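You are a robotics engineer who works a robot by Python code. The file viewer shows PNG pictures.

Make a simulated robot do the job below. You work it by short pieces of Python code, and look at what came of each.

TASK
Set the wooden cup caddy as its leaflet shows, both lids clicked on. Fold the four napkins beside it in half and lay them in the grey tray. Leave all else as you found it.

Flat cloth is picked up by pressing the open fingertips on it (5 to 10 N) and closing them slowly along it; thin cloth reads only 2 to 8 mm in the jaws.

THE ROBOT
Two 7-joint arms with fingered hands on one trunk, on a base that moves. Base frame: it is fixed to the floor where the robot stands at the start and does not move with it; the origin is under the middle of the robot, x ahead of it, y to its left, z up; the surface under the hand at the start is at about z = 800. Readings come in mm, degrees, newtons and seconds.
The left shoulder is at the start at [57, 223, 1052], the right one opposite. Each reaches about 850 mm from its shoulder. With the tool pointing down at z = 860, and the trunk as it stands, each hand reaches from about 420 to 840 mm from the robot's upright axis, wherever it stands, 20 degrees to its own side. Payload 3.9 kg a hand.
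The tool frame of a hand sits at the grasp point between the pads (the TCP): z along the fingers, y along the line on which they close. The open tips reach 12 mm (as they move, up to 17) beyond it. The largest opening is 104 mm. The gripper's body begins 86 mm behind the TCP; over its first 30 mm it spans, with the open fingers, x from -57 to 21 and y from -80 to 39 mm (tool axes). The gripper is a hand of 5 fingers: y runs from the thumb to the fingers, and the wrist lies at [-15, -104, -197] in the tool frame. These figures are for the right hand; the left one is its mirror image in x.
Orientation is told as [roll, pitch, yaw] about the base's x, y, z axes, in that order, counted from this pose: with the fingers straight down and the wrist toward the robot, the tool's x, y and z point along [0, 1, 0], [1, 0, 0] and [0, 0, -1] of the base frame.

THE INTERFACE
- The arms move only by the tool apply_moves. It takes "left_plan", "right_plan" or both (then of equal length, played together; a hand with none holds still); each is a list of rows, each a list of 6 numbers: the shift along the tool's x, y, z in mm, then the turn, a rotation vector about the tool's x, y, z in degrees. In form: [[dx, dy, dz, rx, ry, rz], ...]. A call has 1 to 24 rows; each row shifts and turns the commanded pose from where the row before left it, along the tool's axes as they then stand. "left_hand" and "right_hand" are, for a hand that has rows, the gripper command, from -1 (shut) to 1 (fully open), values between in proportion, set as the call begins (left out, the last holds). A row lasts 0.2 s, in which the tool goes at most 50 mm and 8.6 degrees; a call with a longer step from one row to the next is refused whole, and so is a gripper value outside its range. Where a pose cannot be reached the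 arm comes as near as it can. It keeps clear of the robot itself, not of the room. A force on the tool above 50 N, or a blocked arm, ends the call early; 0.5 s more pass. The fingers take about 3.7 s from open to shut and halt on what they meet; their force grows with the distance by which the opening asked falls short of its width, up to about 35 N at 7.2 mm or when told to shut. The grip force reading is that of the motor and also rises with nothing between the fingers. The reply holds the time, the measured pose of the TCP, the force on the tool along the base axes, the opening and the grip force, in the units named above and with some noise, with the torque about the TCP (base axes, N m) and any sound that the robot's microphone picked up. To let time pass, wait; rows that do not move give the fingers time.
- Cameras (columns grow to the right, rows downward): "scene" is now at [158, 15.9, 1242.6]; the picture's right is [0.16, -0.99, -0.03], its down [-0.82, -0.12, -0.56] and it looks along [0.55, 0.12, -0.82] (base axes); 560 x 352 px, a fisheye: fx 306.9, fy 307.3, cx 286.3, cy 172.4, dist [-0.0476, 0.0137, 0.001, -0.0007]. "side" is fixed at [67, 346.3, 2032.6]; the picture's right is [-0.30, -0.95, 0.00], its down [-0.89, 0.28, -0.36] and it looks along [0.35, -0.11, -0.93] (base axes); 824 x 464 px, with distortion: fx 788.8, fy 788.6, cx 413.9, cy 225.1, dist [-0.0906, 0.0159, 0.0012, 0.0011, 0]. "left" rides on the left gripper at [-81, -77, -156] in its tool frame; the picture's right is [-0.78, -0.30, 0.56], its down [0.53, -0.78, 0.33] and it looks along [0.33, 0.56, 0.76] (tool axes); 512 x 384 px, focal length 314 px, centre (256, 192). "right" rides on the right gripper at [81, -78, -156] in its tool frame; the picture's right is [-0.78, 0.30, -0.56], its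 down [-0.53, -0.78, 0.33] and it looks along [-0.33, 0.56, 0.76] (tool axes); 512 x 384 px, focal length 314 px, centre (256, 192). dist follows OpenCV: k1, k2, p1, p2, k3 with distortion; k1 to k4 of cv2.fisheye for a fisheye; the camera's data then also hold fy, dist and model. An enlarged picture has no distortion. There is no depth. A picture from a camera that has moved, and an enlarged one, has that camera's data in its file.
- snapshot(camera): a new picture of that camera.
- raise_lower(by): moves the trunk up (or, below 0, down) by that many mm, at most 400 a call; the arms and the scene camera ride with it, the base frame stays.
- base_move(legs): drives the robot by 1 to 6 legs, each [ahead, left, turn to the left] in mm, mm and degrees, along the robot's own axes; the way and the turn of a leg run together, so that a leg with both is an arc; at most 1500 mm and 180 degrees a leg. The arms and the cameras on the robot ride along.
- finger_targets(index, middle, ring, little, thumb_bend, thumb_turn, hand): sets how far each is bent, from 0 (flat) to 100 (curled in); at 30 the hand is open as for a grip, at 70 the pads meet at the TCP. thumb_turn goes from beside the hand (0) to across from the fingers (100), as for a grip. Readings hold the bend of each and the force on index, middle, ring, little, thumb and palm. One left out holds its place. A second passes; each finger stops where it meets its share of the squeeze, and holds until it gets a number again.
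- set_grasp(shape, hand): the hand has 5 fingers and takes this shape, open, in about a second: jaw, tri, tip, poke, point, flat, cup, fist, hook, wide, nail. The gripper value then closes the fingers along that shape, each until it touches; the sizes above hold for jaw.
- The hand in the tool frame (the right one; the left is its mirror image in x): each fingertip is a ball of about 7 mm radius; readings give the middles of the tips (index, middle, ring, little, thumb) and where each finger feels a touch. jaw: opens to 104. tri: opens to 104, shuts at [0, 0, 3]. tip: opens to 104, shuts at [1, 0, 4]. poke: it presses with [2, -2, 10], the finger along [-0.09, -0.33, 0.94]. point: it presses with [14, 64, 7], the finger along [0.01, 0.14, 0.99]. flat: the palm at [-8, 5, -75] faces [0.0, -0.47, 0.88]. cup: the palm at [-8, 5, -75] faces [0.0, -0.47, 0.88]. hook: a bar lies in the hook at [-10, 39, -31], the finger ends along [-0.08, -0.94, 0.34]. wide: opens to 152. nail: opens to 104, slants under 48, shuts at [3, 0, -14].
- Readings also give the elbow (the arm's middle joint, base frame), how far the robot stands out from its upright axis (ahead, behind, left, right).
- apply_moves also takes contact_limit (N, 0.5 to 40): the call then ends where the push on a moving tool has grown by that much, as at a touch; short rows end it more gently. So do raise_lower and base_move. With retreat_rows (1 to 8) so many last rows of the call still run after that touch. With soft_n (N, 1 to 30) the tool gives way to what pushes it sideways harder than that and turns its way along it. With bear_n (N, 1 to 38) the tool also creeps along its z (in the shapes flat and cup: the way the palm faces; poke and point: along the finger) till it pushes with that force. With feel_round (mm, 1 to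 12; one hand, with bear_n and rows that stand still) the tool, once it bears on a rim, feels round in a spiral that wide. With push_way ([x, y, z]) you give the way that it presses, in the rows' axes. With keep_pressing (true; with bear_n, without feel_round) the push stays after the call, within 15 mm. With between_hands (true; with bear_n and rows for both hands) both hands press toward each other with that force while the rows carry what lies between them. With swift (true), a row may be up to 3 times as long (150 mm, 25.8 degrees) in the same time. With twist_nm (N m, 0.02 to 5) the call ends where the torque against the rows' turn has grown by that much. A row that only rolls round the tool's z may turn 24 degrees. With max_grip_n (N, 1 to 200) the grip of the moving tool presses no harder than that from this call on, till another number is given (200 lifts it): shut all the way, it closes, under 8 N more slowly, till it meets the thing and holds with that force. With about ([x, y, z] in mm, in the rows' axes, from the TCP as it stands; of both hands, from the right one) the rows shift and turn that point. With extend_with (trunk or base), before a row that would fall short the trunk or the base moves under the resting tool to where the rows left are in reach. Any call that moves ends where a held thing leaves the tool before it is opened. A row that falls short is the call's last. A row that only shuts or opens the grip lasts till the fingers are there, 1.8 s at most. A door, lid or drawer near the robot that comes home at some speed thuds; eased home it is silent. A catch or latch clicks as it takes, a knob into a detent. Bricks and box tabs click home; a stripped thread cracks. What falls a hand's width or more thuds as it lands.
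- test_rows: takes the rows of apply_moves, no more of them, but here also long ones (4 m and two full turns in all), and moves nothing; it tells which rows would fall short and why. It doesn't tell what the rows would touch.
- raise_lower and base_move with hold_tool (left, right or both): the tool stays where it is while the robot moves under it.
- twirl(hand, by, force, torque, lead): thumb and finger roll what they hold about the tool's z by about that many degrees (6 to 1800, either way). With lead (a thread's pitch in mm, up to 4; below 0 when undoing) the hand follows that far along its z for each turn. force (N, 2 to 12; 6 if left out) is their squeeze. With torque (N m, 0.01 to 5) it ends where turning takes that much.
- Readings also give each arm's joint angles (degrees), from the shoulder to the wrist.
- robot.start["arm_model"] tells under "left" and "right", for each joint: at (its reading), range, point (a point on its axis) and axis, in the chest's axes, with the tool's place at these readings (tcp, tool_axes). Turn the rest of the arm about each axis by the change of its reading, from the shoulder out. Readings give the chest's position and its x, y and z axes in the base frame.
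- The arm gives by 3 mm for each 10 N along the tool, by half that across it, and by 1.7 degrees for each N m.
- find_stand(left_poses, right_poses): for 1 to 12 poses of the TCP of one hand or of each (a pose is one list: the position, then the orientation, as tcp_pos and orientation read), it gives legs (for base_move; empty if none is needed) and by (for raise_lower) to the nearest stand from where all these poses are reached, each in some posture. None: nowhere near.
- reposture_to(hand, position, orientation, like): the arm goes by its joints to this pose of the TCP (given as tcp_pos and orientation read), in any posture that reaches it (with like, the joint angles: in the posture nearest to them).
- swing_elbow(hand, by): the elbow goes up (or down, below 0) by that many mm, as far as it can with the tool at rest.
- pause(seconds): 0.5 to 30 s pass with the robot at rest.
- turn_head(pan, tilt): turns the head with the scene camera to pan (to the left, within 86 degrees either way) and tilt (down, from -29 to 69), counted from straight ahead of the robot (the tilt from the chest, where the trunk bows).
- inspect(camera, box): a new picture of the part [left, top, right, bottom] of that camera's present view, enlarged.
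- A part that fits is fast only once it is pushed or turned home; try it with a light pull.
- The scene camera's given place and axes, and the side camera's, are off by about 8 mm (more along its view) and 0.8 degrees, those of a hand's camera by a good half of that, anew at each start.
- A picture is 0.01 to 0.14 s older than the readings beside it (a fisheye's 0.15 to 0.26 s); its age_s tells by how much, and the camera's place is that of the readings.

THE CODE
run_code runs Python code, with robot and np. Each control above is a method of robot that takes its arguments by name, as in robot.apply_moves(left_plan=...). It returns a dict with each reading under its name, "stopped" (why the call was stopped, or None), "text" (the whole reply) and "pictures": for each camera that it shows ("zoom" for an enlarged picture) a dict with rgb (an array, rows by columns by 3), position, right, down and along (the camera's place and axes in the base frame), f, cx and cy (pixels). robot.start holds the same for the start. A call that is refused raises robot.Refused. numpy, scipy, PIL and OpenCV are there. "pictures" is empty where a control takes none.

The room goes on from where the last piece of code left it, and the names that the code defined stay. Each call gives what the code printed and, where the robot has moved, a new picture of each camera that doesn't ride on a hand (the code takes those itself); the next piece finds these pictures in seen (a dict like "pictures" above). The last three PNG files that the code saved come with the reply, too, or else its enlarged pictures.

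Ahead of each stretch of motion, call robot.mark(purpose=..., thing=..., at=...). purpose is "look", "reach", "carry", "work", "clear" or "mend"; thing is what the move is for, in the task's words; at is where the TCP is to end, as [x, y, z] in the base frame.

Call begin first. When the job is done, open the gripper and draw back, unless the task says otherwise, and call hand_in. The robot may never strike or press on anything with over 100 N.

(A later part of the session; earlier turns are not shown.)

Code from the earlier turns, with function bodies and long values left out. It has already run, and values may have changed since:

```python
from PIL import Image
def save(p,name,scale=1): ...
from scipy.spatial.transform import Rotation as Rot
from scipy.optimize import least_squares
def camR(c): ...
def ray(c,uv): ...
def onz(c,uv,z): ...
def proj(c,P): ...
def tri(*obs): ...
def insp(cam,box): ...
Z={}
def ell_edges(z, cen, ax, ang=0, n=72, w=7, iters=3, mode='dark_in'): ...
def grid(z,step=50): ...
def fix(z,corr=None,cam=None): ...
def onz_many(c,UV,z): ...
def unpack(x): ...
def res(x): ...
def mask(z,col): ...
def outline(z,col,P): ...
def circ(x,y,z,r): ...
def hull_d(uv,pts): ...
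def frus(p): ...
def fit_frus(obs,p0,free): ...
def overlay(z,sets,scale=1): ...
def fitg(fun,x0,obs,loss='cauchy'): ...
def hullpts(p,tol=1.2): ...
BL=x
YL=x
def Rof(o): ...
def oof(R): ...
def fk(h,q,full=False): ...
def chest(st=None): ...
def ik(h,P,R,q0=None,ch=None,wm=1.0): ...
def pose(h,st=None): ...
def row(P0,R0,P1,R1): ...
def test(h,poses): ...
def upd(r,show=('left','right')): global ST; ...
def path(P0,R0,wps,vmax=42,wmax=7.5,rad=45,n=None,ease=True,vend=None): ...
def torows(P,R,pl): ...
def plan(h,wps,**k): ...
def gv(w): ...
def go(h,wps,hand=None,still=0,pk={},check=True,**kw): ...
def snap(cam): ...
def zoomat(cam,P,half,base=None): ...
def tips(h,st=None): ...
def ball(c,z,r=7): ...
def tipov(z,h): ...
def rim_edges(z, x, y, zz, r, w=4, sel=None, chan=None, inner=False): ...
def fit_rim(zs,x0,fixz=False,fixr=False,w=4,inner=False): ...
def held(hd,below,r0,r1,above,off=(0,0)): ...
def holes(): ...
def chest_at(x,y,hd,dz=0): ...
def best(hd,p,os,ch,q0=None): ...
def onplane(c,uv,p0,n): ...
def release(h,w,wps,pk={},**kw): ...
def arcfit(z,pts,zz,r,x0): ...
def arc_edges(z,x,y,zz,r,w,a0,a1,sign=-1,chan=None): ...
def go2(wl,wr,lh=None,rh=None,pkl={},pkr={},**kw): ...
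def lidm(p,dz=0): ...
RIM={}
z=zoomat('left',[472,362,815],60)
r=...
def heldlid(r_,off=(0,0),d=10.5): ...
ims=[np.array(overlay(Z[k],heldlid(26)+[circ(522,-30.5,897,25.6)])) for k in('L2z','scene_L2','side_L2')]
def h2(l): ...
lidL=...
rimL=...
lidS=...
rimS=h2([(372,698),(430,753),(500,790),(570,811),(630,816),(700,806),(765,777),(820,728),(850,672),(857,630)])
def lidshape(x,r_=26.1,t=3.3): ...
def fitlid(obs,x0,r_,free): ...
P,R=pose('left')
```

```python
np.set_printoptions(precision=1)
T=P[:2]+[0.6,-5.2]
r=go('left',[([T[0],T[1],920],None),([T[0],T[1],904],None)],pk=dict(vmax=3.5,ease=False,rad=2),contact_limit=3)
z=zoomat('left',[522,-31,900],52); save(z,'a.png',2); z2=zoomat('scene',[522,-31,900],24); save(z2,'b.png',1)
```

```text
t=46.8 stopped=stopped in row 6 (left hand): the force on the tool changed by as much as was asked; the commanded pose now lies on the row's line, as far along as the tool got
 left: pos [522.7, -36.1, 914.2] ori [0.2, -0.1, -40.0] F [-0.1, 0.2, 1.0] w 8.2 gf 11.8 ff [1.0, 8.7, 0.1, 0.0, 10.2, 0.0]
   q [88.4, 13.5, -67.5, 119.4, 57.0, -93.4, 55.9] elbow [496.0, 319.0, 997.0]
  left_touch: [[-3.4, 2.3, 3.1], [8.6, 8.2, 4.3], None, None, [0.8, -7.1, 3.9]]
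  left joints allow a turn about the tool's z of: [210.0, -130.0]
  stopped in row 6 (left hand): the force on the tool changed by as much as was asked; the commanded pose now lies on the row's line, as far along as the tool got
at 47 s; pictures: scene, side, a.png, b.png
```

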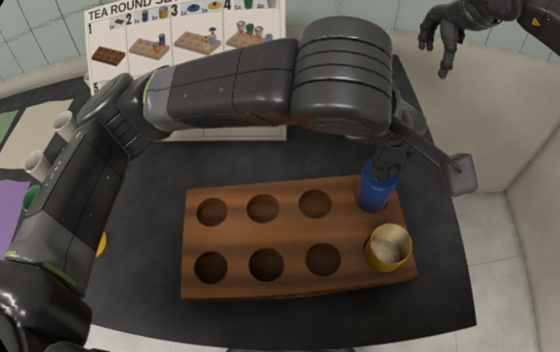

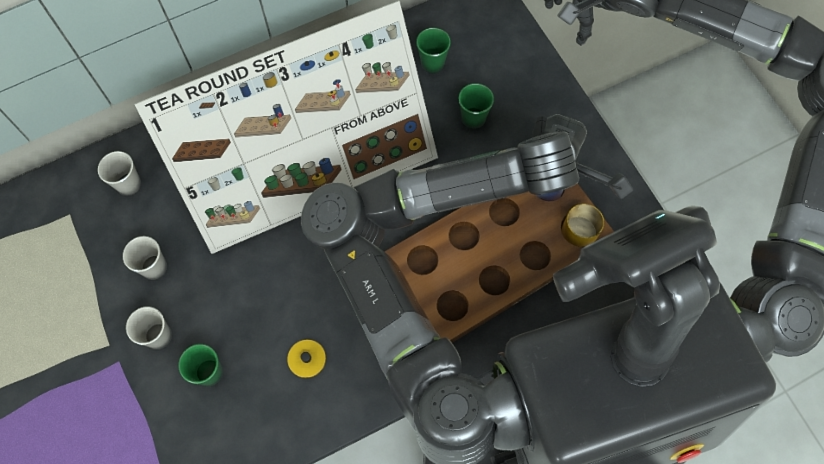

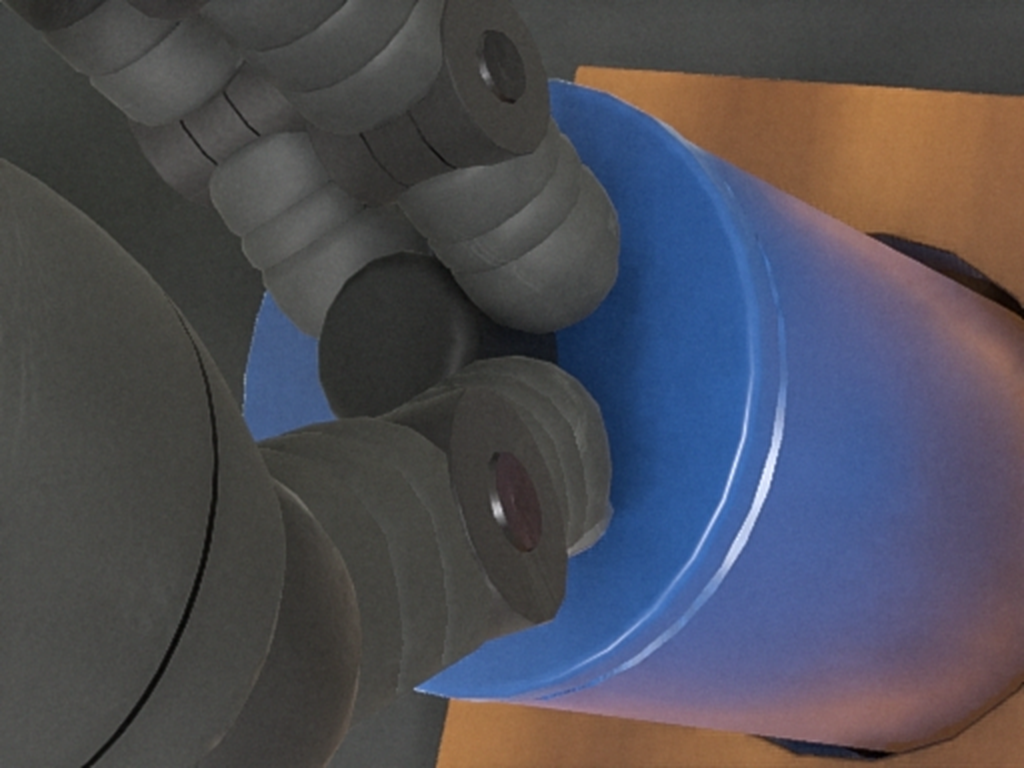

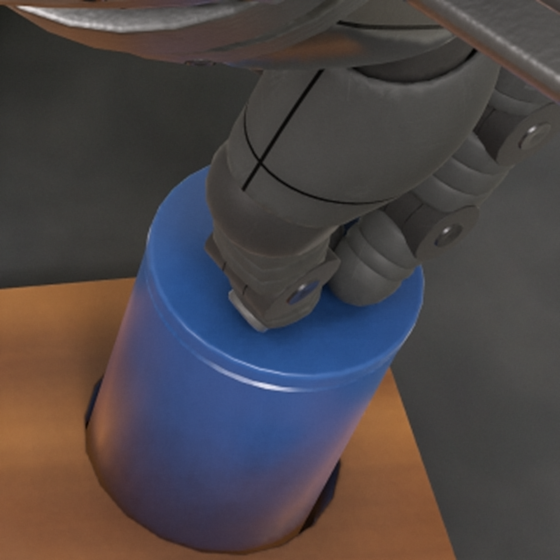

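```python
P,R=pose('left')
robot.mark(purpose='work',thing='blue lid',at=[P[0],P[1],P[2]-3])
r=robot.apply_moves(left_plan=[[0]*6]*7,bear_n=28); upd(r,('left',)); print(r['text'][:600]); print(r['text'][-500:])
z=zoomat('left',[522,-31,900],52); save(z,'a.png',1); z2=zoomat('scene',[522,-31,900],24); save(z2,'b.png',1)
```

```text
t=48.4 stopped=None
 left: pos [522.5, -36.5, 911.9] ori [0.1, -0.6, -40.1] F [-2.4, 2.8, 26.8] w 9.6 gf 12.1 ff [3.8, 14.4, 0.0, 0.0, 30.0, 0.0]
   q [87.7, 13.7, -67.7, 119.4, 56.2, -92.7, 55.5] elbow [495.0, 321.0, 993.0]
  left_mean force: [-1.73, 1.85, 20.6]
  left_touch: [[-3.4, 1.7, 1.7], [9.5, 8.0, 5.4], None, None, [-2.0, -11.2, 7.7]]
  right_mean force: [0.1, 0.03, -0.26]
  left joints allow a turn about the tool's z of: [210.0, -130.0]
  heard: snap
time_s: 48.4
left_tcp_pos: [522.5, -36.5, 911.9]
left_orientation: [0.1, -0.6, -40.1]
left_contact_force: [-2.4, 2.8, 26.8]
left_mean force: [-1.73, 1.85, 20.6]
left_ft_torque: [0.08, 0.18, -0.07]
left_grip_width: 9.6
left_grip_force: 12.1
left_shape: tri
left_bend: [71.0, 67.0, 100.0, 100.0, 65.0, 100.0]
left_finger forces: [3.8, 14.4, 0.0, 0.0, 30.0, 0.0]
left_fingertips: [[-7.4, 2.9, 2.3], [9.1, 12.1, 3.3], [25.2, -4.2, -65.0], [36.5, -5.6, -70.7], [-0.4, -10.9, 1.8]]
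left_touch: [[-3.4, 1.7, 1.7], [9.5, 8.0, 5.4], -, -, [-2.0, -11.2, 7.7]]
left_joint angles: [87.7, 13.7, -67.7, 119.4, 56.2
9, -7.8, -62.6], [0.7, -42.3, 3.1]]
right_joint angles: [121.7, 38.2, -103.7, 87.2, -97.2, 62.7, -136.8]
right_elbow: [430.0, -372.0, 1149.0]
left joints allow a turn about the tool's z of: [210.0, -130.0]
trunk travel left (down, up): [-176.0, 216.0]
robot x, y, heading: [121.0, 38.1, 0.1]
stands out: [700.0, 420.0, 350.0, 480.0]
chest position: [138.2, 37.1, 1057.8]
chest axes: [[0.9863, 0.0016, -0.1651], [-0.0016, 1.0, 0.0002], [0.1651, 0.0001, 0.9863]]
head pan, tilt: [9.6, 46.2]
heard: snap
at 48 s; pictures: scene, side, a.png, b.png
```

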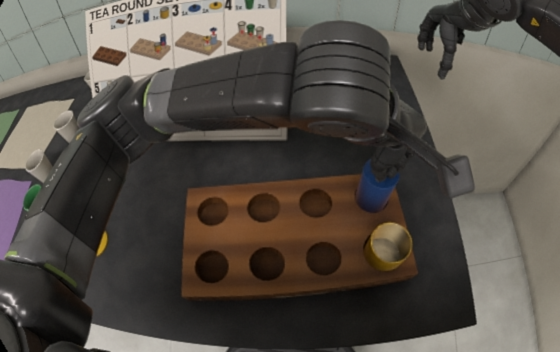

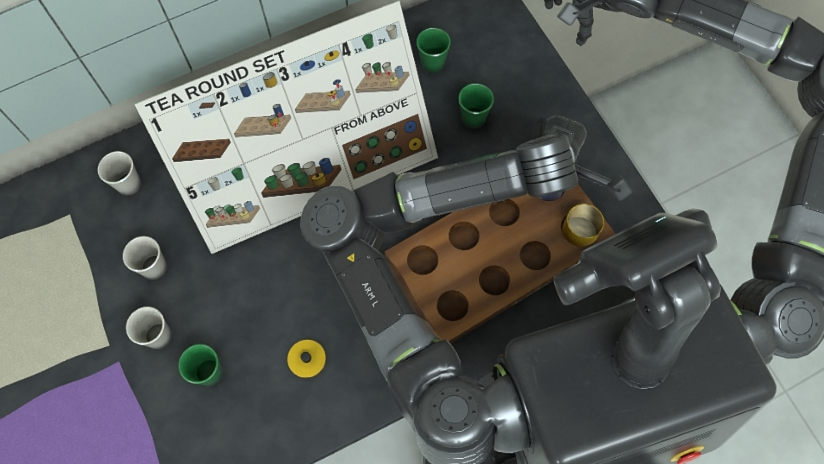

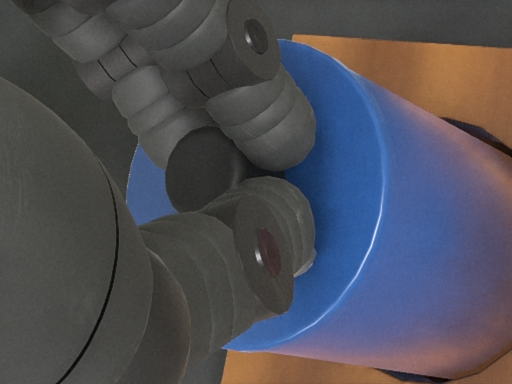

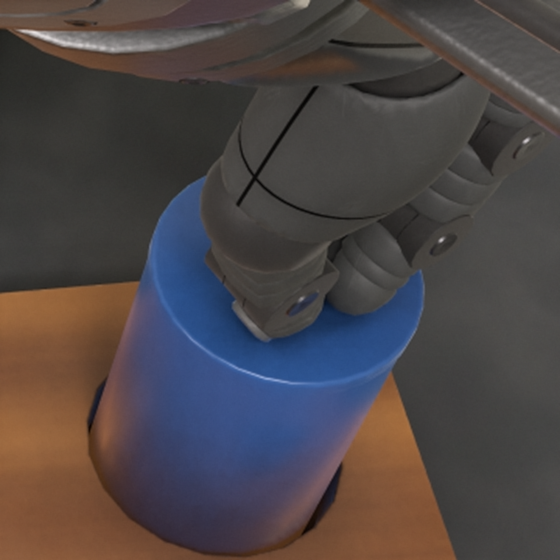

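```python
s=robot.snapshot(camera='left'); print({k:s[k] for k in s if k in('left_tcp_pos','left_contact_force')})
r=upd(robot.apply_moves(left_plan=[[0,0,-2.5,0,0,0]]*5+[[0]*6]*2,contact_limit=40),('left',)) if s.get('left_contact_force',[0,0,27])[2]>10 else upd(robot.apply_moves(left_plan=[[0,0,-2.5,0,0,0]]*2+[[0]*6]*2),('left',))
z=zoomat('left',[522,-31,900],52); save(z,'a.png',1); z2=zoomat('scene',[522,-31,900],24); save(z2,'b.png',1)
```

```text
{}
t=50.0 stopped=None
 left: pos [522.7, -36.3, 912.5] ori [0.1, -0.2, -39.8] F [0.3, 0.5, 4.3] w 9.4 gf 11.7 ff [3.6, 9.4, 0.0, 0.0, 11.2, 0.0]
   q [87.9, 13.5, -67.4, 119.4, 56.6, -93.5, 55.9] elbow [495.0, 319.0, 994.0]
  left_mean force: [0.14, 0.53, 4.48]
  left_touch: [[-3.0, 1.4, 3.3], [9.3, 8.1, 4.7], None, None, [0.0, -8.3, 4.7]]
  right_mean force: [0.16, 0.08, -0.13]
  left joints allow a turn about the tool's z of: [210.0, -130.0]
at 50 s; pictures: scene, side, a.png, b.png
```

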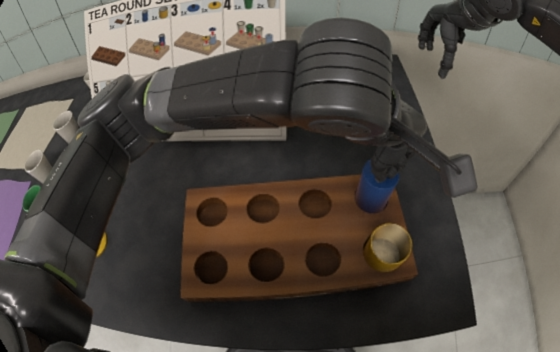

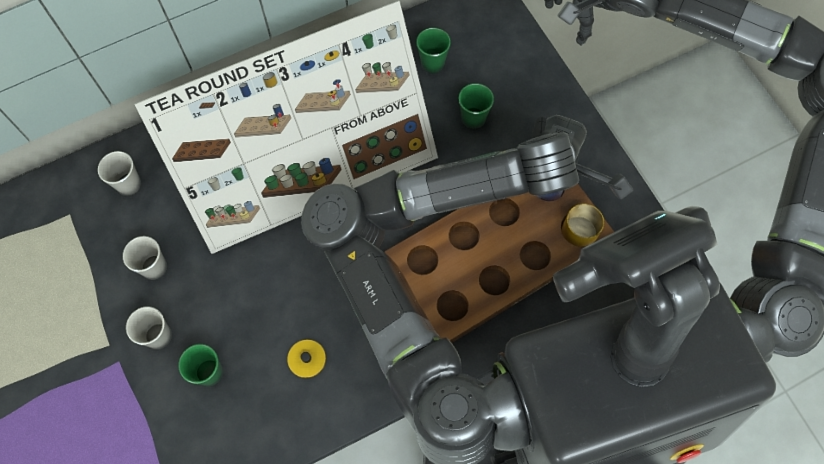

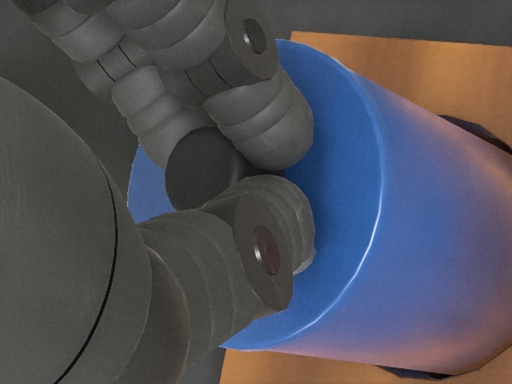

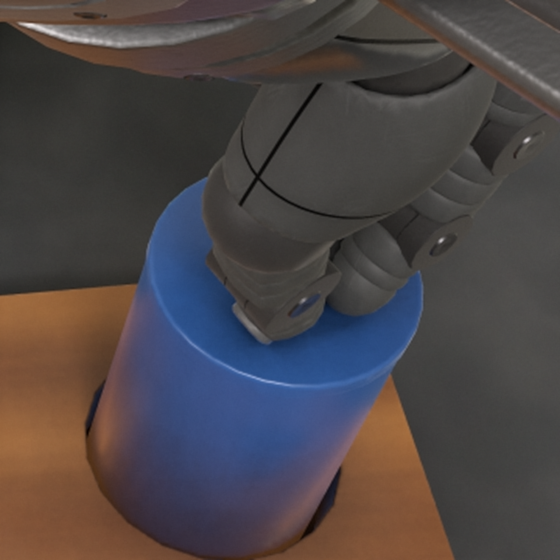

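```python
r=upd(robot.apply_moves(left_plan=[[0,0,-3.2,0,0,0]]*2+[[0]*6]*2),('left',))
z=zoomat('left',[522,-31,900],52); save(z,'a.png',1); z2=zoomat('scene',[522,-31,900],24); save(z2,'b.png',1)
```

```text
t=50.9 stopped=None
 left: pos [522.4, -36.2, 917.0] ori [0.1, 0.0, -39.7] F [0.3, 0.4, -0.9] w 7.0 gf 8.5 ff [2.9, 5.8, 0.0, 0.0, 6.6, 0.0]
   q [88.4, 13.2, -67.0, 119.3, 57.3, -94.0, 56.0] elbow [496.0, 318.0, 997.0]
  left_mean force: [0.07, 0.26, -1.14]
  left_touch: [[-3.1, 2.0, 3.2], [8.8, 8.5, 3.9], None, None, [0.1, -5.8, 3.8]]
  right_mean force: [0.01, 0.05, -0.24]
  left joints allow a turn about the tool's z of: [210.0, -130.0]
at 51 s; pictures: scene, side, a.png, b.png
```

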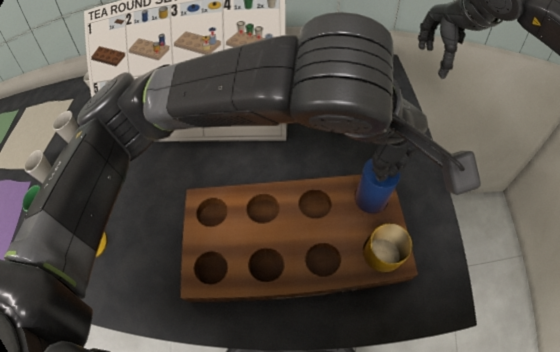

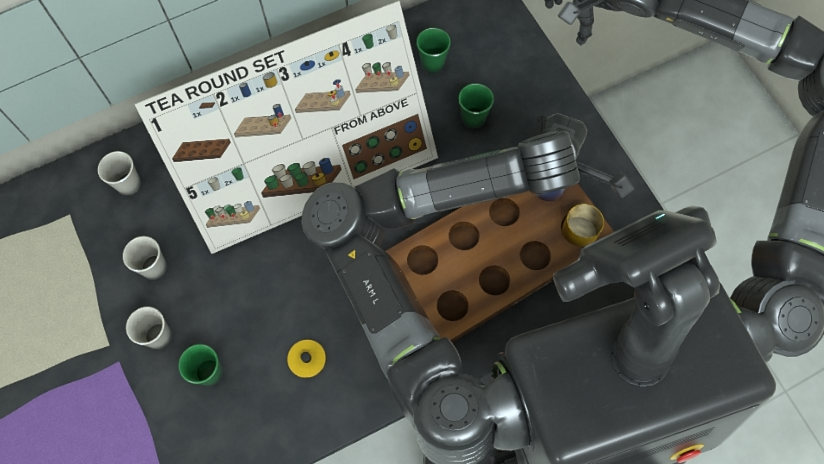

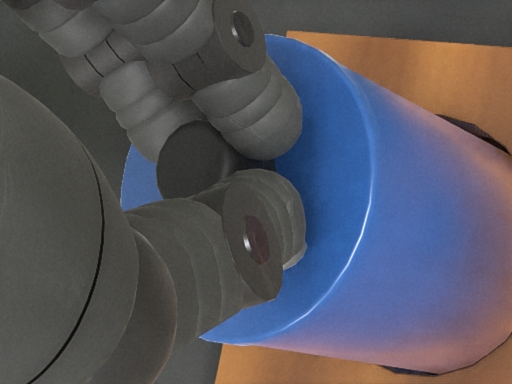

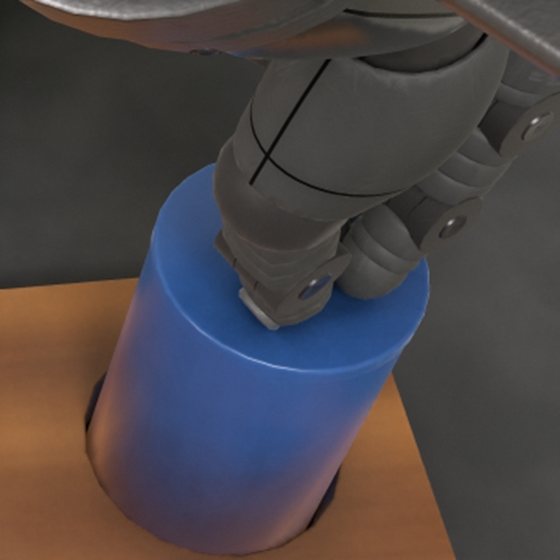

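```python
r=upd(robot.apply_moves(left_plan=[[0,0,2.3,0,0,0]]*2),('left',))
robot.mark(purpose='clear',thing='blue lid',at=[522,-36,945])
upd(robot.apply_moves(left_plan=[[0]*6],left_hand=gv(28)),('left',))
robot.mark(purpose='reach',thing='yellow lid',at=[367.5,429.5,816])
P,R=pose('left')
r=go('left',[([P[0],P[1],950],None),([530,200,935],[0,0,-45]),([470,375,900],[0,0,-48]),([367.5,429.5,870],[0,0,-50]),([367.5,429.5,838],None)],pk=dict(rad=45))
z=zoomat('left',[367.5,429.5,815],65); overlay(z,lidm(YL)+tipov(z,'left')).save('a.png'); Z['Ly']=z
z2=zoomat('scene',[367.5,429.5,820],34); overlay(z2,lidm(YL)+tipov(z2,'left')).save('b.png'); Z['Sy']=z2
```

```text
t=51.8 stopped=None
 left: pos [522.4, -36.1, 914.0] ori [0.0, 0.0, -39.8] F [-0.6, -0.3, 2.4] w 6.5 gf 11.1 ff [3.1, 6.5, 0.0, 0.0, 9.3, 0.1]
   q [88.0, 13.4, -67.2, 119.4, 56.9, -93.7, 55.9] elbow [495.0, 319.0, 995.0]
  left_touch: [[-3.3, 1.7, 2.8], [7.5, 8.6, 4.3], None, None, [-1.0, -7.6, 5.3]]
  left joints allow a turn about the tool's z of: [210.0, -130.0]
t=53.4 stopped=None
 left: pos [522.9, -35.7, 913.5] ori [0.0, -0.1, -39.7] F [0.8, 0.2, 2.8] w 28.6 gf 0.1 ff [2.5, 0.0, 0.1, 0.1, 0.2, 0.0]
   q [88.0, 13.5, -67.2, 119.5, 56.7, -93.7, 56.0] elbow [495.0, 320.0, 995.0]
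  left_mean force: [-0.04, -0.07, 1.98]
  left_touch: [[-10.1, 21.2, 11.7], None, None, None, None]
  right_mean force: [0.04, 0.05, -0.23]
  left joints allow a turn about the tool's z of: [210.0, -130.0]
t=58.0 stopped=None
 left: pos [369.2, 430.7, 838.2] ori [0.0, 0.2, -50.2] F [0.6, 0.5, -0.1] w 27.4 gf 0.0 ff [0.1, 0.0, 0.0, 0.0, 0.0, 0.0]
   q [70.1, 125.1, -77.7, 132.2, 128.1, -46.1, -60.8] elbow [29.0, 539.0, 1139.0]
  left joints allow a turn about the tool's z of: [120.0, -30.0]
at 58 s; pictures: scene, side, a.png, b.png
```

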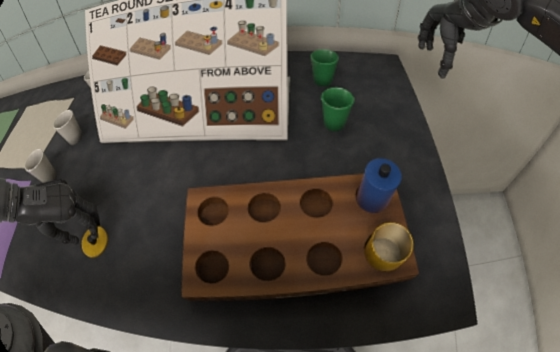

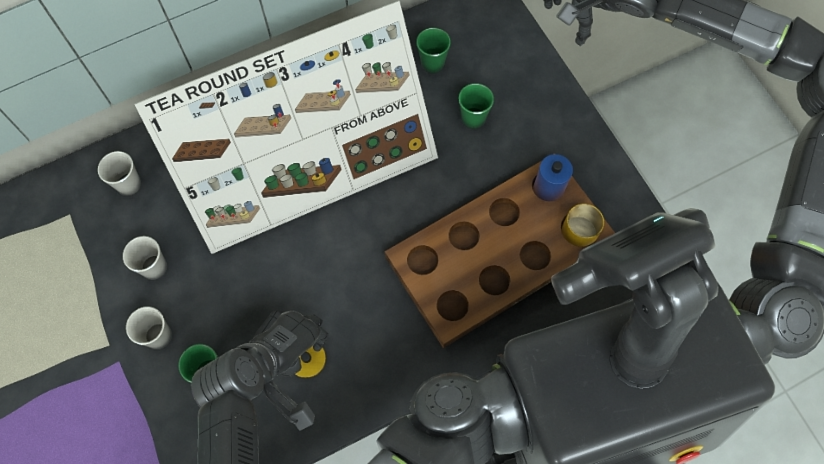

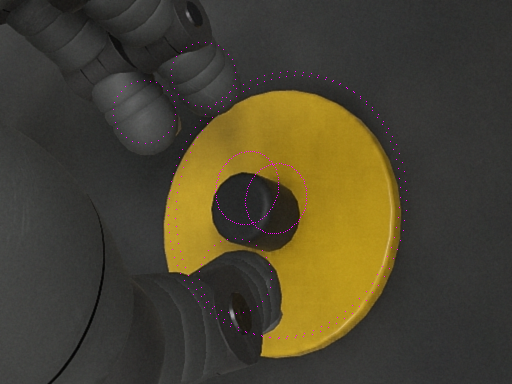

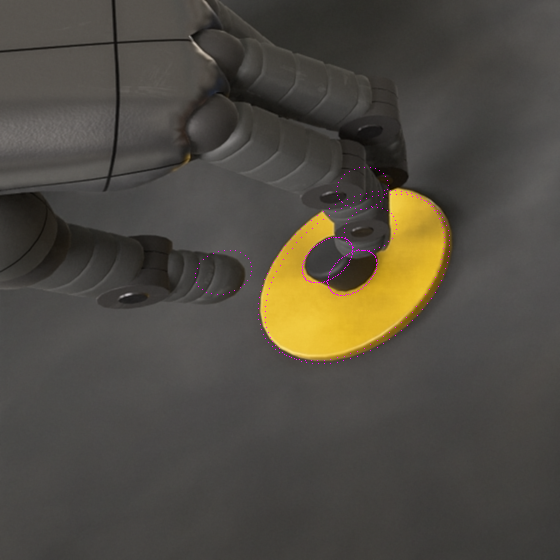

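```python
o=outline(Z['Ly'],'yellow',[367.5,431,806]); o=hullpts(o); o=o[~((o[:,0]<275)&(o[:,1]>262))]
x,e=fitlid([(Z['Ly'],o)],[367,432,805.5,0,0],30.2,[0,1]); x3,e3=fitlid([(Z['Ly'],o)],[367,432,805.5,0,0],30.2,[0,1,2]); print(x,e,x3,e3)
P,R=pose('left'); T=x[:3]+R@[0.5,2.3,0]; print(T, R.T@(x[:3]-P))
r=go('left',[([T[0],T[1],828],None),([T[0],T[1],816.5],None)],pk=dict(vmax=9,rad=4))
r=upd(robot.apply_moves(left_plan=[[0]*6],left_hand=-1,max_grip_n=12),('left',)); print(r['left_fingertips'])
z=zoomat('left',[367.5,429.5,815],65); save(z,'a.png')
for y in (-45,-60):
    print(test('left',[([372,427,880],[0,0,-50]),([480,350,915],[0,0,-50]),([520,180,930],[0,0,-50]),([445,20,925],[0,0,y]),([435,-56,915],[0,0,y]),([435,-56,878],[0,0,y])]).split('\n')[0])
```

```text
[368.4 433.7 805.5   0.    0. ] 0.74 [369.  433.6 804.3   0.    0. ] 0.48
[370.3 432.3 805.5] [ 1.4 -2.7 32.7]
t=59.3 stopped=None
 left: pos [370.3, 431.7, 816.9] ori [0.0, 0.2, -50.2] F [0.4, 0.3, -0.2] w 27.4 gf 0.0 ff [0.1, 0.0, 0.1, 0.0, 0.0, 0.0]
   q [69.4, 123.3, -81.4, 131.5, 126.3, -42.8, -62.3] elbow [38.0, 545.0, 1136.0]
  left joints allow a turn about the tool's z of: [130.0, -30.0]
t=60.9 stopped=None
 left: pos [370.3, 431.8, 816.9] ori [0.0, 0.2, -50.2] F [0.4, 0.3, -0.1] w 7.7 gf 12.5 ff [5.4, 5.7, 0.1, 0.1, 10.5, 0.1]
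   q [69.4, 123.3, -81.4, 131.5, 126.3, -42.8, -62.3] elbow [37.0, 545.0, 1136.0]
  left_mean force: [0.33, 0.14, 0.02]
  left_touch: [[-4.7, 6.0, 3.7], [6.6, 7.8, 4.2], None, None, [-0.3, -6.1, 2.4]]
  right_mean force: [0.1, 0.18, -0.48]
  left joints allow a turn about the tool's z of: [130.0, -30.0]
[[-9.3, 9.2, 3.7], [8.7, 12.0, 4.0], [25.1, -6.9, -60.4], [36.5, -8.5, -67.1], [0.3, -11.1, 2.0]]
every row is in reach
every row is in reach
at 61 s; pictures: scene, side, a.png
```

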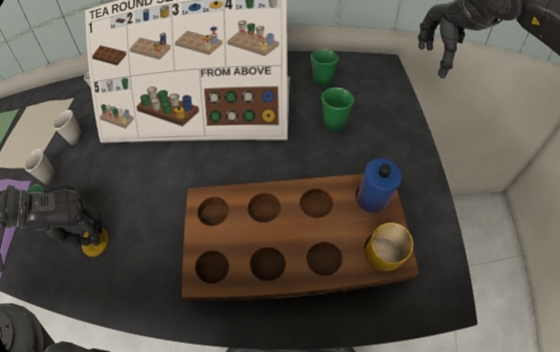

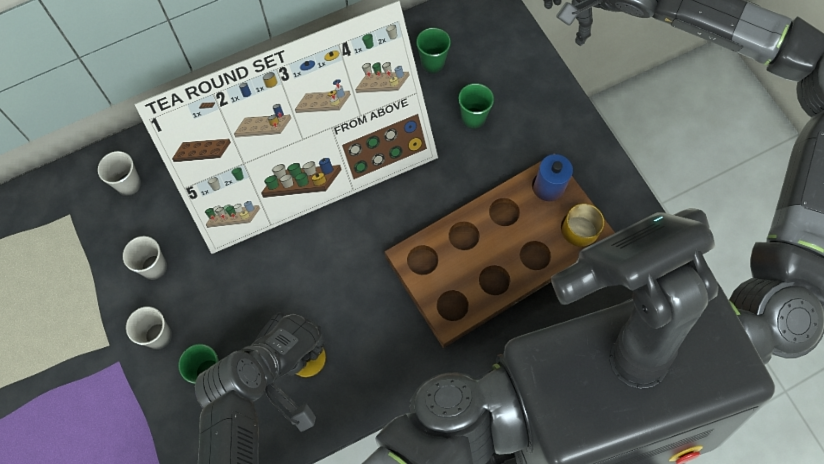

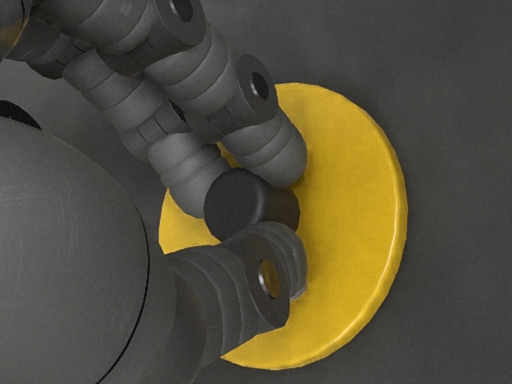

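```python
robot.mark(purpose='carry',thing='yellow lid',at=[435,-56,885])
P,R=pose('left')
r=go('left',[([P[0]+3,P[1]-2,880],None),([480,350,915],[0,0,-50]),([520,180,930],[0,0,-52]),([445,15,925],[0,0,-60]),([434.5,-55.5,915],[0,0,-62]),([434.5,-55.5,897],None)],pk=dict(rad=45))
P,R=pose('left')
Z['L3y']=zoomat('left',[435,-55,877],62); Z['scene_L3y']=zoomat('scene',[435,-55,877],32)
save(Z['L3y'],'a.png',2); save(Z['scene_L3y'],'b.png',2)
```

```text
t=65.8 stopped=None
 left: pos [435.0, -54.7, 896.2] ori [0.0, -0.1, -61.8] F [0.4, 0.1, -0.4] w 7.4 gf 12.0 ff [4.5, 4.9, 0.1, 0.0, 10.7, 0.0]
   q [83.6, 10.7, -67.6, 128.8, 60.4, -90.2, 46.3] elbow [493.0, 304.0, 968.0]
  left_touch: [[-5.1, 6.8, 4.9], [6.0, 7.1, 3.2], None, None, [0.5, -5.3, 2.8]]
  left joints allow a turn about the tool's z of: [210.0, -120.0]
at 66 s; pictures: scene, side, a.png, b.png
```

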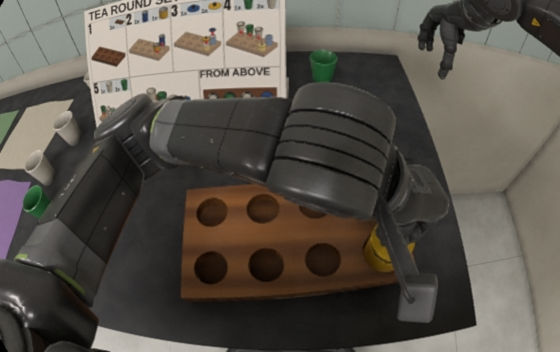

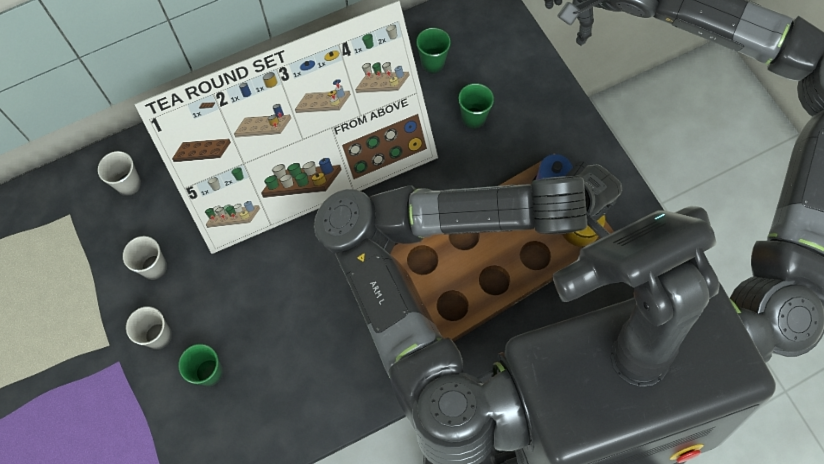

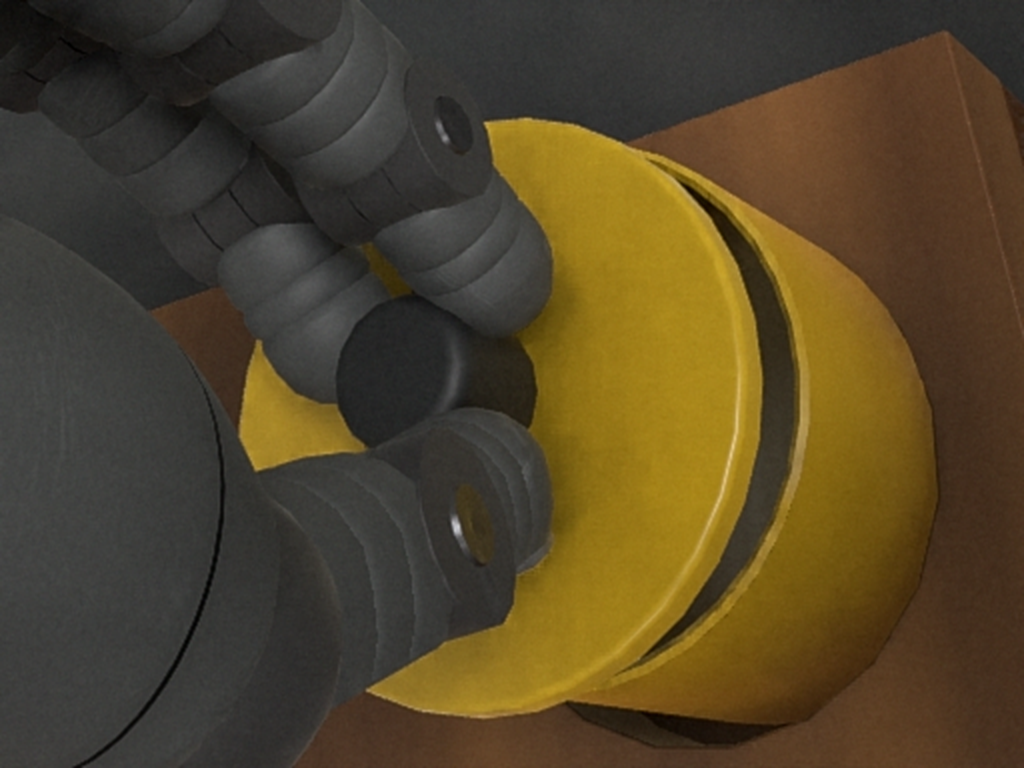

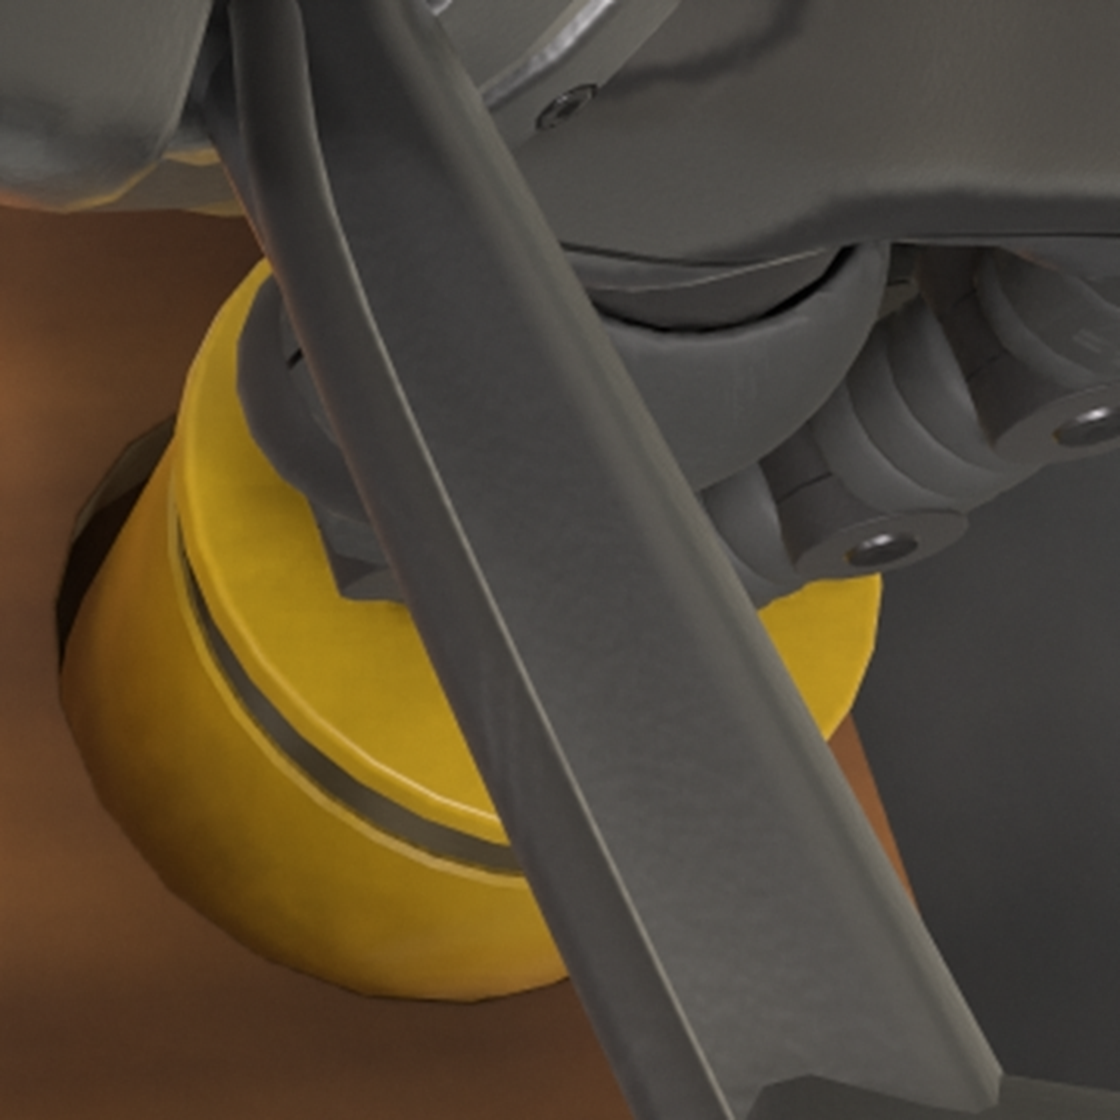

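```python
lidL=h2([(487,121),(525,118),(578,125),(635,150),(680,182),(725,245),(750,300),(762,370),(760,430),(745,500),(718,565),(680,622),(630,665),(560,703),(490,717),(420,713),(370,692),(239,432),(246,375),(258,342)])
rimL=h2([(660,155),(705,180),(750,217),(780,270),(802,330),(810,400),(801,470),(783,525),(755,580),(715,628),(670,660),(620,685)])
lidS=h2([(268,258),(232,293),(200,345),(180,410),(174,480),(190,565),(225,645),(280,715),(345,775),(425,825),(500,845),(835,735),(865,680),(878,620),(881,580)])
rimS=h2([(168,520),(180,600),(212,675),(260,745),(325,805),(400,855),(460,877),(520,886)])
np.set_printoptions(precision=2); print(P)
for nm,obs in [('hand',[(Z['L3y'],lidL)]),('scene',[(Z['scene_L3y'],lidS)])]:
    print(nm,fitlid(obs,[435,-55,885,0,0],30.2,[0,1,2,3,4]),fitlid(obs,[435,-55,885,0,0],30.2,[0,1]))
for zz in (869,871,873):
    print(zz,arcfit(Z['L3y'],rimL,zz,29.7,[435,-55]),arcfit(Z['scene_L3y'],rimS,zz,29.7,[435,-55]))
np.set_printoptions(precision=1)
```

```text
[435.  -54.7 896.2]
hand (array([434.47, -52.39, 885.51,   1.04,  -0.36]), 0.46) (array([434.71, -52.42, 885.  ,   0.  ,   0.  ]), 0.63)
scene (array([434.7 , -53.82, 883.75,   1.51,  -0.36]), 0.51) (array([434.4 , -53.49, 885.  ,   0.  ,   0.  ]), 1.01)
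869 (array([434.92, -54.7 ]), 0.23) (array([434.86, -55.32]), 0.24)
871 (array([434.12, -54.34]), 0.2) (array([434.16, -54.88]), 0.24)
873 (array([433.31, -53.98]), 0.34) (array([433.46, -54.44]), 0.28)
at 66 s; pictures: none, as the robot has not moved
```

```python
T=P[:2]+[-0.3,-1.6]
r=go('left',[([T[0],T[1],892],None),([T[0],T[1],877],None)],pk=dict(vmax=3.5,ease=False,rad=2),contact_limit=3)
z=zoomat('left',[435,-55,872],62); save(z,'a.png',2)
```

```text
t=67.5 stopped=stopped in row 6 (left hand): the force on the tool changed by as much as was asked; the commanded pose now lies on the row's line, as far along as the tool got
 left: pos [434.6, -57.1, 885.0] ori [0.0, -0.2, -61.8] F [0.6, 0.4, 1.2] w 7.4 gf 11.9 ff [4.6, 6.0, 0.1, 0.0, 11.0, 0.0]
   q [82.3, 10.9, -69.1, 128.8, 58.4, -89.3, 46.2] elbow [490.0, 304.0, 961.0]
  left_touch: [[-5.5, 5.4, 4.1], [7.1, 8.3, 4.3], None, None, [1.3, -7.2, 2.8]]
  left joints allow a turn about the tool's z of: [210.0, -120.0]
  stopped in row 6 (left hand): the force on the tool changed by as much as was asked; the commanded pose now lies on the row's line, as far along as the tool got
at 68 s; pictures: scene, side, a.png
```

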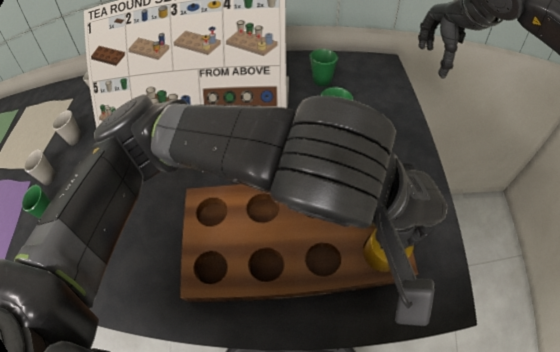

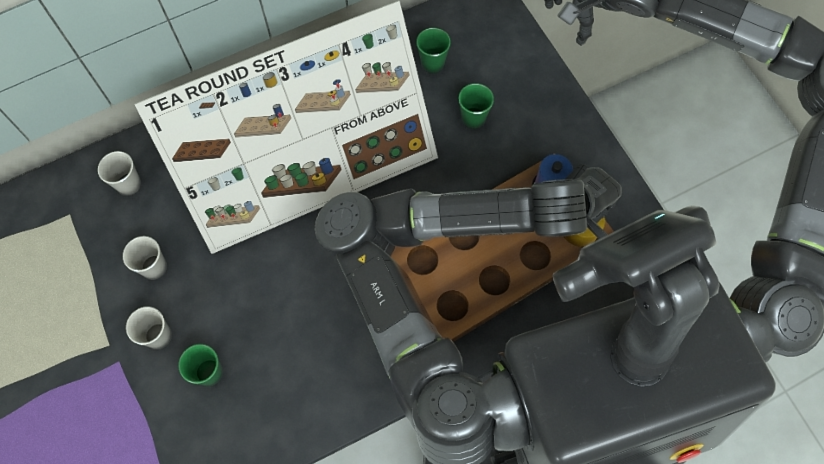

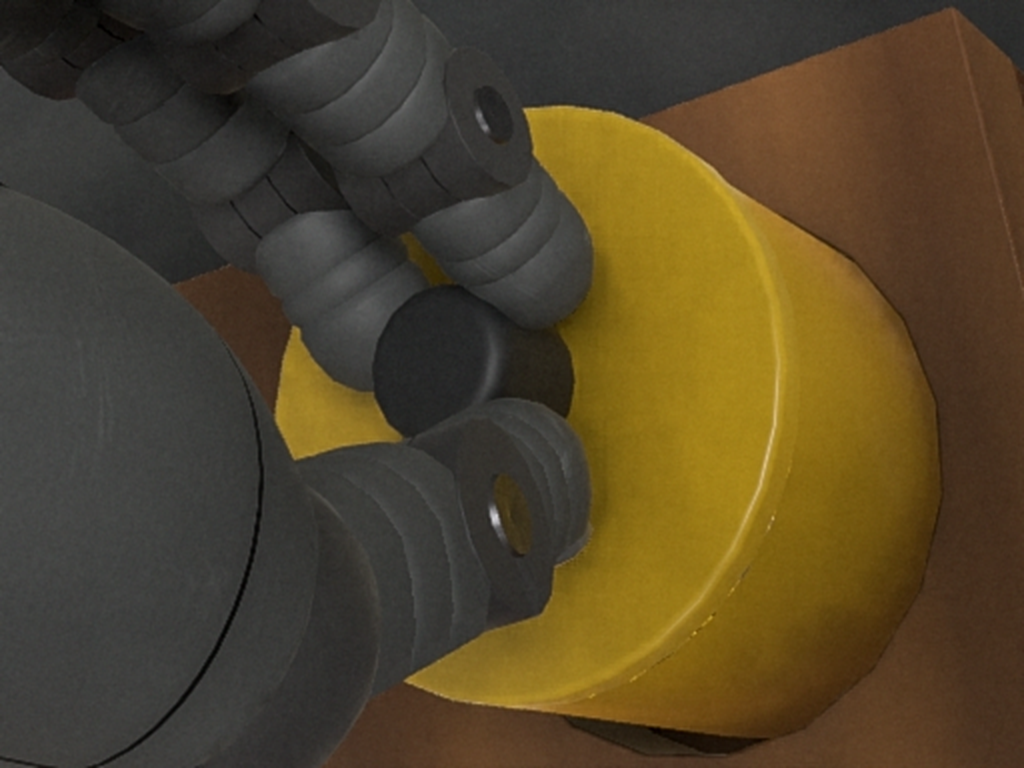

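```python
P,R=pose('left')
robot.mark(purpose='work',thing='yellow lid',at=[P[0],P[1],P[2]-2])
r=robot.apply_moves(left_plan=[[0]*6]*7,bear_n=28); upd(r,('left',))
z=zoomat('left',[435,-55,872],62); save(z,'a.png',1)
```

```text
t=69.0 stopped=None
 left: pos [435.3, -56.5, 882.9] ori [0.0, -0.7, -61.7] F [1.9, 3.3, 27.2] w 7.7 gf 11.7 ff [12.7, 9.7, 0.1, 0.0, 28.4, 0.0]
   q [81.7, 11.2, -69.3, 128.8, 57.5, -88.6, 45.9] elbow [489.0, 306.0, 958.0]
  left_mean force: [1.77, 3.27, 21.04]
  left_touch: [[-5.1, 8.2, 8.5], [5.4, 8.4, 5.1], None, None, [-0.8, -11.2, 8.0]]
  right_mean force: [0.06, 0.16, -0.24]
  left joints allow a turn about the tool's z of: [210.0, -120.0]
  heard: snap
at 69 s; pictures: scene, side, a.png
```

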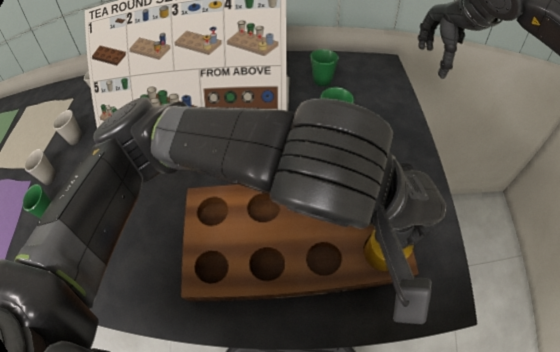

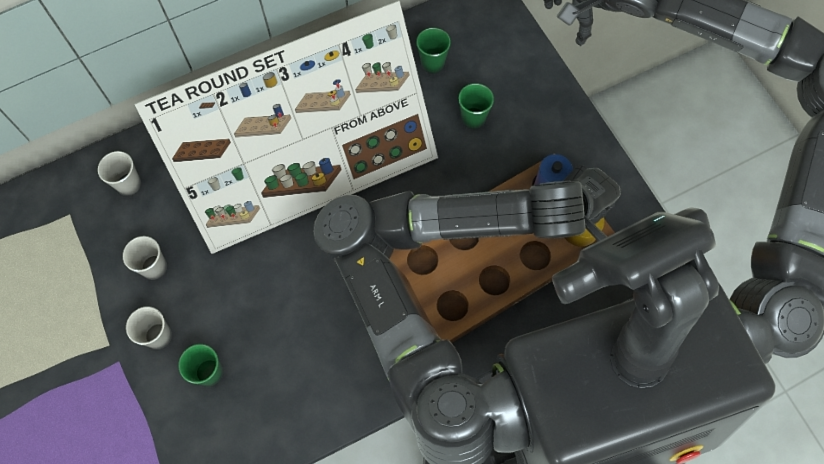

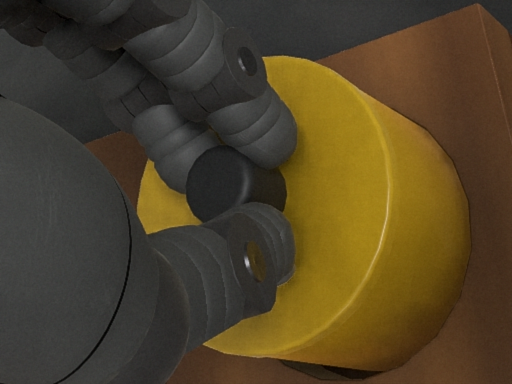

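```python
r=upd(robot.apply_moves(left_plan=[[0,0,-3,0,0,0]]*6+[[0]*6]*2),('left',))
z=zoomat('left',[435,-55,872],62); save(z,'a.png',1)
for o in ([0,0,30],[0,0,38],[0,-6,35],[0,-6,42],[0,-10,42]):
    print(o,test('right',[([810,50,925],o),([828,72,905],o),([828,72,862],o)]).split('\n')[0][:150], ik('right',[828,72,862],Rof(o))[:3])
```

```text
t=70.7 stopped=None
 left: pos [434.0, -57.0, 888.6] ori [0.2, 0.0, -62.2] F [0.4, 0.2, -1.0] w 7.4 gf 11.9 ff [6.7, 7.6, 0.1, 0.1, 11.0, 0.0]
   q [82.7, 10.6, -68.6, 128.7, 59.1, -89.7, 45.9] elbow [491.0, 303.0, 963.0]
  left_mean force: [0.5, 0.33, -1.02]
  left_touch: [[-5.3, 5.0, 4.0], [4.6, 7.9, 4.1], None, None, [0.2, -6.0, 3.2]]
  right_mean force: [0.01, 0.16, -0.41]
  left joints allow a turn about the tool's z of: [210.0, -120.0]
[0, 0, 30] every row is in reach (array([ 103.8,    2.2,  -98.6,   44.5,  -90.3,   51.1, -164.7]), np.float64(0.004558388088908259), np.float64(7.30082974043242))
[0, 0, 38] right hand would fall short: row 1, 2, 3 (row 1: joint 7 at its end (1 is at the shoulder); short by 5.0 mm and 1.0 degrees; another posture of the ar (array([ 102.9,    4.4,  -96.4,   47.6,  -90. ,   49.9, -171. ]), np.float64(10.000207291581015), np.float64(1.0000000003860805))
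[0, -6, 35] every row is in reach (array([ 103.7,    7.3, -100. ,   52.6,  -90.8,   42.9, -165.8]), np.float64(0.005060588468145537), np.float64(6.228691679003759))
[0, -6, 42] right hand would fall short: row 1, 2, 3 (row 1: joint 7 at its end (1 is at the shoulder); short by 11.0 mm and 2.0 degrees; another posture of the a (array([ 103.1,    9. ,  -98.7,   55. ,  -90. ,   41.6, -171. ]), np.float64(11.354959106515095), np.float64(1.0000000004484946))
[0, -10, 42] right hand would fall short: row 2, 3 (row 2: joint 7 at its end (1 is at the shoulder); short by 32.0 mm and 1.0 degrees; another posture of the arm  (array([ 102.8,   11. ,  -99.5,   57.5,  -90. ,   37. , -171. ]), np.float64(6.474811947546778), np.float64(1.0000000011076793))
at 71 s; pictures: scene, side, a.png
```

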